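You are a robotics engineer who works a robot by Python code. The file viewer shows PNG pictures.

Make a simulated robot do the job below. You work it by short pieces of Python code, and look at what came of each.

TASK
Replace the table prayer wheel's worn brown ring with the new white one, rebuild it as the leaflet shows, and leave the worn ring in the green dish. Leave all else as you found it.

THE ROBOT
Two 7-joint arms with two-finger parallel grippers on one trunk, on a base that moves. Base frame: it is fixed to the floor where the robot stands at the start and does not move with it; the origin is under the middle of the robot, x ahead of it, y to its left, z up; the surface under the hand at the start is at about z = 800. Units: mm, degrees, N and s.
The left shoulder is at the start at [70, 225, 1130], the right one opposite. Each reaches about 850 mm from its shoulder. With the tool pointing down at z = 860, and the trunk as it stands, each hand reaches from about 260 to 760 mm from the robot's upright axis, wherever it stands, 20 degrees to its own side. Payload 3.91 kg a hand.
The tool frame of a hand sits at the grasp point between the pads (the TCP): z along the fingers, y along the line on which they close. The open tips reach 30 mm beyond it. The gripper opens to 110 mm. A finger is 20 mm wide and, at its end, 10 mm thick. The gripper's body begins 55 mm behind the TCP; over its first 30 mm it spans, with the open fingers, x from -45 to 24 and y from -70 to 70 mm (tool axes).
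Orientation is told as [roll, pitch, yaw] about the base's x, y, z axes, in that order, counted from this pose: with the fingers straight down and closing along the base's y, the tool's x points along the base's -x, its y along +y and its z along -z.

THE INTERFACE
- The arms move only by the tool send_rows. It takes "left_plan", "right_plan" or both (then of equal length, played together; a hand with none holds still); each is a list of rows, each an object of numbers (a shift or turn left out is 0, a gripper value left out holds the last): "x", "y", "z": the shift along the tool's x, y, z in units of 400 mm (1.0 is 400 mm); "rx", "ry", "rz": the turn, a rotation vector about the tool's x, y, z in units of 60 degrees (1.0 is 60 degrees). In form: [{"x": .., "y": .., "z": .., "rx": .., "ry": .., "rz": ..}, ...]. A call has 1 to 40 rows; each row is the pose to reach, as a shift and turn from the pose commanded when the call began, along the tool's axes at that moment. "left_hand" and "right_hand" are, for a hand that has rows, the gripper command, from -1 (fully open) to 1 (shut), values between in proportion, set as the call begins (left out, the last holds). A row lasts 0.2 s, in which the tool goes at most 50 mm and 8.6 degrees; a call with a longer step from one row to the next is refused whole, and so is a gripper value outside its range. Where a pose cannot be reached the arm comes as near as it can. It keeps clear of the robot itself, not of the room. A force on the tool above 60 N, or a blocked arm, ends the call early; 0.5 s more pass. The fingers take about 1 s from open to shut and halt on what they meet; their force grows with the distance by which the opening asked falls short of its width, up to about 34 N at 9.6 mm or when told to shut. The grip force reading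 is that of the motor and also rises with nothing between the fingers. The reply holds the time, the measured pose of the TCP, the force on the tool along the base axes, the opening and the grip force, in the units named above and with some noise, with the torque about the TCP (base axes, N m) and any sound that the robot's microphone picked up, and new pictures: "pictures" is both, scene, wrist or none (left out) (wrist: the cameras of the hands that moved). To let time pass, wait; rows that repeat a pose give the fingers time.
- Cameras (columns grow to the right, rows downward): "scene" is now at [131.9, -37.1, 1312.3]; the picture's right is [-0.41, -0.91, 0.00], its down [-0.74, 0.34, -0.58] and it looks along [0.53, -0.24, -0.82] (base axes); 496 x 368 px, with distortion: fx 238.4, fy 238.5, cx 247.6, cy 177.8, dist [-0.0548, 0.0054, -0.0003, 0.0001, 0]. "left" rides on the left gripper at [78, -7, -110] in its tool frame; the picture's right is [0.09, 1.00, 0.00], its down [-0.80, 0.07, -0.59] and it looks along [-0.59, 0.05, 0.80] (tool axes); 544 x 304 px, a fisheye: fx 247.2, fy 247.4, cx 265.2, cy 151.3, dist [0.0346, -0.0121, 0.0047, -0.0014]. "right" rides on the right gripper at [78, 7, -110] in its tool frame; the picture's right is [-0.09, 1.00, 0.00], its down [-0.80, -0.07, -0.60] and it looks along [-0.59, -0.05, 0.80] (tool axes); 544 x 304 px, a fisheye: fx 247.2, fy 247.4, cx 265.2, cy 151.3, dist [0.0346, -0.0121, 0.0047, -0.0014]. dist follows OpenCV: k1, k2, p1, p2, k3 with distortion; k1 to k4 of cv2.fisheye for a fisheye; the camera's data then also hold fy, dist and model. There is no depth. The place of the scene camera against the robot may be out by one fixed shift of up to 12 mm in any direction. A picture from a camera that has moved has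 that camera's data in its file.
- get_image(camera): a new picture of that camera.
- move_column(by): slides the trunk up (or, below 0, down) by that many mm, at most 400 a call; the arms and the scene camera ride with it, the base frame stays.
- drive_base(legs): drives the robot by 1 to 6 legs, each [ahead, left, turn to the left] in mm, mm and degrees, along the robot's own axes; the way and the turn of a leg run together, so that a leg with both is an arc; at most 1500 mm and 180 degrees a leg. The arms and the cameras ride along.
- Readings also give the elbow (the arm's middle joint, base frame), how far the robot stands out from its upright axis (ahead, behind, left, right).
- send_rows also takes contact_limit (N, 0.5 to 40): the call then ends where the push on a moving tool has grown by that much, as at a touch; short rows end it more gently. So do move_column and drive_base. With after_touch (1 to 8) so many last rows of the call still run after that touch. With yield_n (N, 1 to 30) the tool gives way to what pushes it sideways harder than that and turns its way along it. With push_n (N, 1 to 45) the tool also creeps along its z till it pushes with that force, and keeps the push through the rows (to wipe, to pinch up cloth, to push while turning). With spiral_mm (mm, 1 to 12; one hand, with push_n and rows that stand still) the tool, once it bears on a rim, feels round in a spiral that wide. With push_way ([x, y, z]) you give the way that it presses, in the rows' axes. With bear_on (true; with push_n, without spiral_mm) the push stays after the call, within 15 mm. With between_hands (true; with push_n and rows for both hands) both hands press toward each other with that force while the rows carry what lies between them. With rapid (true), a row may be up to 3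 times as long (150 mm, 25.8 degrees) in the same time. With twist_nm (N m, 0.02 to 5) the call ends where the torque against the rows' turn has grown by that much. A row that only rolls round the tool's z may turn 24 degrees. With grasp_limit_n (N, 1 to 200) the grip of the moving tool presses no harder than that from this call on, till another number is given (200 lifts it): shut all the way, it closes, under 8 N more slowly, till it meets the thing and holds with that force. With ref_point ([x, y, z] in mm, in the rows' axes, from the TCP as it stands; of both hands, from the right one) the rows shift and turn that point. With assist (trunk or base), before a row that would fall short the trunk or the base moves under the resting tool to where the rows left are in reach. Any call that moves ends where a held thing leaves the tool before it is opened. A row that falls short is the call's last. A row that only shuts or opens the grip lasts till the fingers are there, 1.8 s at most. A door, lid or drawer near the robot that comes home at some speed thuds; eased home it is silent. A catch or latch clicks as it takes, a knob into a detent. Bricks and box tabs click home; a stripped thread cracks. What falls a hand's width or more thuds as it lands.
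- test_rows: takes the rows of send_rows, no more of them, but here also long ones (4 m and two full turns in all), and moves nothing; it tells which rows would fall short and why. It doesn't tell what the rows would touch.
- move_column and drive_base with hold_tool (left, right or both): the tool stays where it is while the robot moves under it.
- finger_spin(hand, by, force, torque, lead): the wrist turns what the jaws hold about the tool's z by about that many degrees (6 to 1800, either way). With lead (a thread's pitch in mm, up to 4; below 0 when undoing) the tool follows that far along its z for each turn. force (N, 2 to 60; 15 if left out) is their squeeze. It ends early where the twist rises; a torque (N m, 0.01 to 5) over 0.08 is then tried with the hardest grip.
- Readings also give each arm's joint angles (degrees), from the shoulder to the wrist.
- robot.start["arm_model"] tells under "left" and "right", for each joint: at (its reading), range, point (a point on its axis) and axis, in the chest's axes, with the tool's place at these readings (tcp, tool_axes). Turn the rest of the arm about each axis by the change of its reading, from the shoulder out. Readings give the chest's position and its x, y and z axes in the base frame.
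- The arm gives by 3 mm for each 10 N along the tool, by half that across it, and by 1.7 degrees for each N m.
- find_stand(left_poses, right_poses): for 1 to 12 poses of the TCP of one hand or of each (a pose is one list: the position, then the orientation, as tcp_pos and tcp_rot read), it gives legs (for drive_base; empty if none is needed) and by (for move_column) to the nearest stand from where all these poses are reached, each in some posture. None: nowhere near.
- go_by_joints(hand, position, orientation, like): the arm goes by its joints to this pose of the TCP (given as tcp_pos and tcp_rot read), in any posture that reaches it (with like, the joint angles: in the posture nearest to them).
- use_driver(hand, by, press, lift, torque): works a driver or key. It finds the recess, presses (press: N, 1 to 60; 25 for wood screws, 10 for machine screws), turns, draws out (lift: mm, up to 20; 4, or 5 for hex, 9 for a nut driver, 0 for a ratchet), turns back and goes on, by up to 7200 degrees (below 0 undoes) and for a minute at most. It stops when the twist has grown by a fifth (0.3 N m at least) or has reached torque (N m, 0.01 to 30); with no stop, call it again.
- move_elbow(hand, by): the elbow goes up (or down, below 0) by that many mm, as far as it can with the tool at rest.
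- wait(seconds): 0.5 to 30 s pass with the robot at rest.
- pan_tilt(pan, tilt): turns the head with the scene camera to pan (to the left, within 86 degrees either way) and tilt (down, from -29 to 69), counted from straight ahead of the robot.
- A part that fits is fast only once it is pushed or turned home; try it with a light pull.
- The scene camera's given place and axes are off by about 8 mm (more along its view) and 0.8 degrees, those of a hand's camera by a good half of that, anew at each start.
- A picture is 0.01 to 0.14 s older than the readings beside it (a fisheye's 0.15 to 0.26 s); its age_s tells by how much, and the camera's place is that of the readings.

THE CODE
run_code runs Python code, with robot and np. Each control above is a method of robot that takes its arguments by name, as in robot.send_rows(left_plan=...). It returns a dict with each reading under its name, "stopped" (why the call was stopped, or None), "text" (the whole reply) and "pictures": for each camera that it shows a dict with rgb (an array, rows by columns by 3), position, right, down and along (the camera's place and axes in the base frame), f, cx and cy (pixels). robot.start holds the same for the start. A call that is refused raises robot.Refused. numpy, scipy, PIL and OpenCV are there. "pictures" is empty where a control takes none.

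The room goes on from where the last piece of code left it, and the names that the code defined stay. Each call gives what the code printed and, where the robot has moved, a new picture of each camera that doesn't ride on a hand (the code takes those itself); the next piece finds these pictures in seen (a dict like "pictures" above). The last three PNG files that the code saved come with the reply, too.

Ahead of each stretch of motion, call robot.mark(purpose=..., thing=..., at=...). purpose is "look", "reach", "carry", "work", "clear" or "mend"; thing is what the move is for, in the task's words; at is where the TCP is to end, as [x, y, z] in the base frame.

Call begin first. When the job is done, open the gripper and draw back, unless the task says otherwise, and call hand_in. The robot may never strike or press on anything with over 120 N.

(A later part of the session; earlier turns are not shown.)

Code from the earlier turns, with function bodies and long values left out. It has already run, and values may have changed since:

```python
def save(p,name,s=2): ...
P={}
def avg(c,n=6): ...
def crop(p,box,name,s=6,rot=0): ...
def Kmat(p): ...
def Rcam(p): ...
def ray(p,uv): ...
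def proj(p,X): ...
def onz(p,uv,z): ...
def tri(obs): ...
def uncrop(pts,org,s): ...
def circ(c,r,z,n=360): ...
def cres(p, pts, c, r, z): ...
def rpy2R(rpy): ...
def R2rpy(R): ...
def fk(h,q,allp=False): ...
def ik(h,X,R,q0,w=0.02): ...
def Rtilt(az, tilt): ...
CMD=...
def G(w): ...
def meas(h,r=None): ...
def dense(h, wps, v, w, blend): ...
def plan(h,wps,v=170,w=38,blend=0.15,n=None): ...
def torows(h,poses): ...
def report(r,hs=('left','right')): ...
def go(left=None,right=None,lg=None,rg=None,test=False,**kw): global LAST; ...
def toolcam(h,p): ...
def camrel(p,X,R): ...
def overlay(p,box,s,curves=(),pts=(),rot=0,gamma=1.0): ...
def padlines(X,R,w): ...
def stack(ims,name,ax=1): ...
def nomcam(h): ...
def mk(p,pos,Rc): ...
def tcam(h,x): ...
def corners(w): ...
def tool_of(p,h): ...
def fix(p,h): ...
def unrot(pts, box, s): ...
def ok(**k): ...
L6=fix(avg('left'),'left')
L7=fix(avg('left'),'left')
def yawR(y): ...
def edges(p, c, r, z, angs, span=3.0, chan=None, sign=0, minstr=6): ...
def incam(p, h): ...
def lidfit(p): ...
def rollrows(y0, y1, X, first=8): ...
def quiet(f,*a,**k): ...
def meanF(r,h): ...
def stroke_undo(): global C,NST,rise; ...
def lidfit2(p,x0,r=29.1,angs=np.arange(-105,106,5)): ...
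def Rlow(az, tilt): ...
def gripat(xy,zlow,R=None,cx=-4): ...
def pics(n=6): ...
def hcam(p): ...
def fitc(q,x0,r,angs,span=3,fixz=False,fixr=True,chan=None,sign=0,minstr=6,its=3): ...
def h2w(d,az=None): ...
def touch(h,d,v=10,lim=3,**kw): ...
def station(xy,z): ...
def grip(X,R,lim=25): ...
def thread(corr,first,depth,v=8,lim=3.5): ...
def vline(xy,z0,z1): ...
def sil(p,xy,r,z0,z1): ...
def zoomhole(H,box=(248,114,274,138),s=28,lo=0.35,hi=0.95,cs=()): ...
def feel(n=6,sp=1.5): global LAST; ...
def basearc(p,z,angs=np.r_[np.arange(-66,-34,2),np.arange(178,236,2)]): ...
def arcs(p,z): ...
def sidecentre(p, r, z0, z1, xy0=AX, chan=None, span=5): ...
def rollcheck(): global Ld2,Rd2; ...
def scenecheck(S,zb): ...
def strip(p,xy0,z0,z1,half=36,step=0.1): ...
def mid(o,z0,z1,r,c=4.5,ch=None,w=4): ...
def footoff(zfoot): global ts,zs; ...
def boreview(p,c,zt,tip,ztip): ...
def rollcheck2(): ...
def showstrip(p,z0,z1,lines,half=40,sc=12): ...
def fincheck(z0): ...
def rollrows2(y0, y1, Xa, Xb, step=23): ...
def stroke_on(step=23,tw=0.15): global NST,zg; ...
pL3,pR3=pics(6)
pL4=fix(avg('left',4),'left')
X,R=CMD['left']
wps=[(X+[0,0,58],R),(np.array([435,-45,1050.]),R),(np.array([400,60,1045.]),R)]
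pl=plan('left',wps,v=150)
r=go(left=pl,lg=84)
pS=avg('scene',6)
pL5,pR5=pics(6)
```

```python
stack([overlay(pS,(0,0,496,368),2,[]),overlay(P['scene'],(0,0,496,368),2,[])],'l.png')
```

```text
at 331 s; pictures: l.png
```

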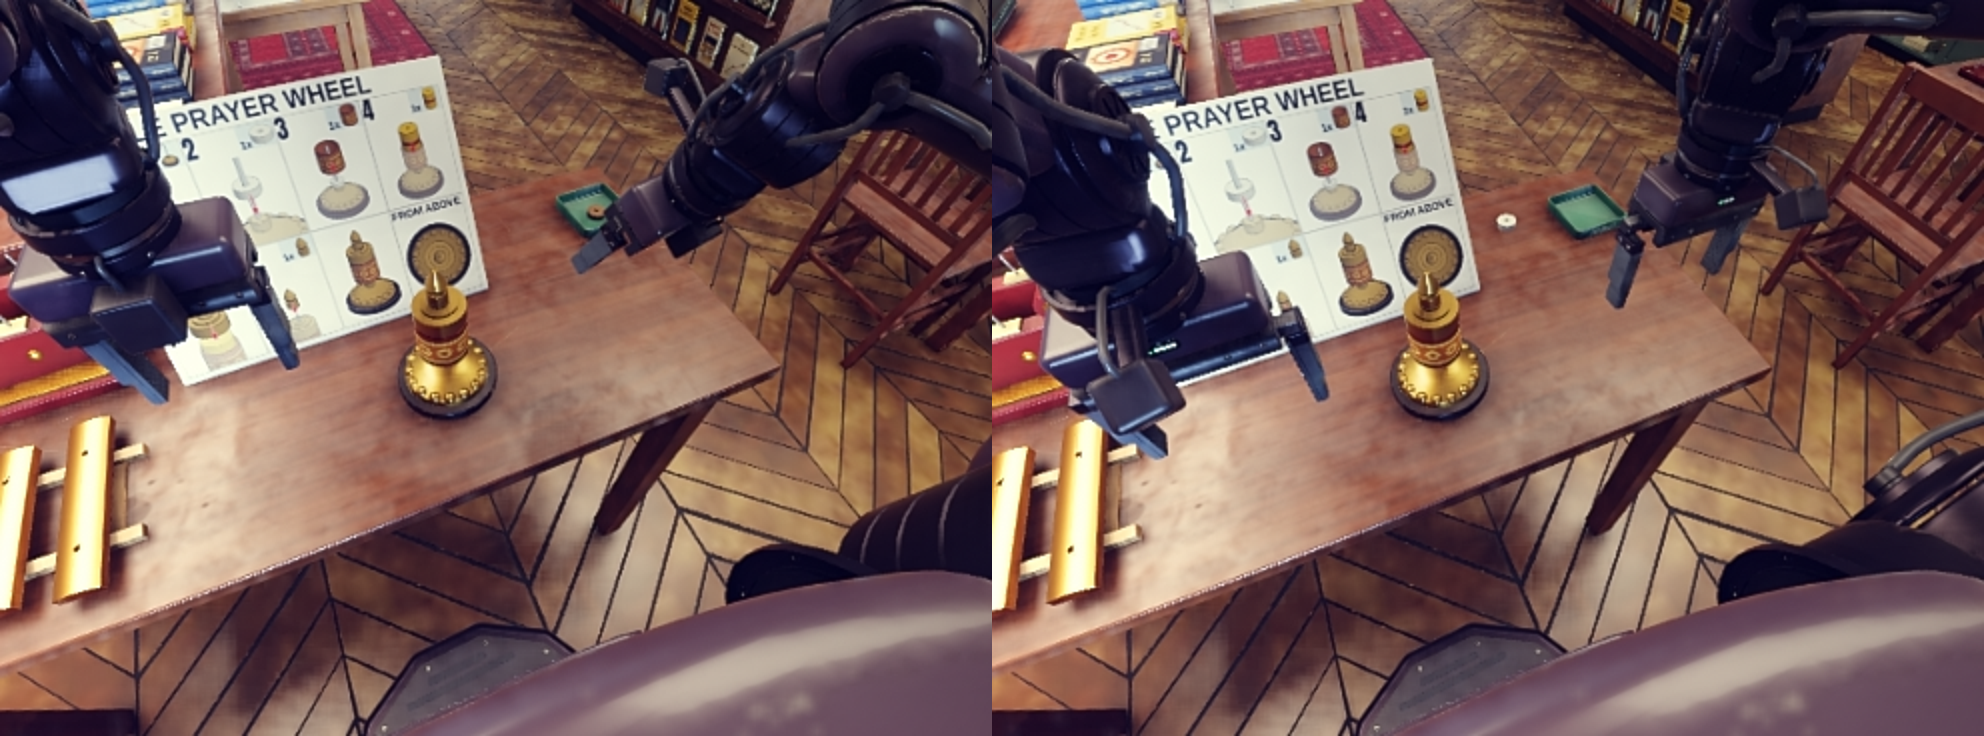

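Request:
hand_in()

```text
Handed in.
```

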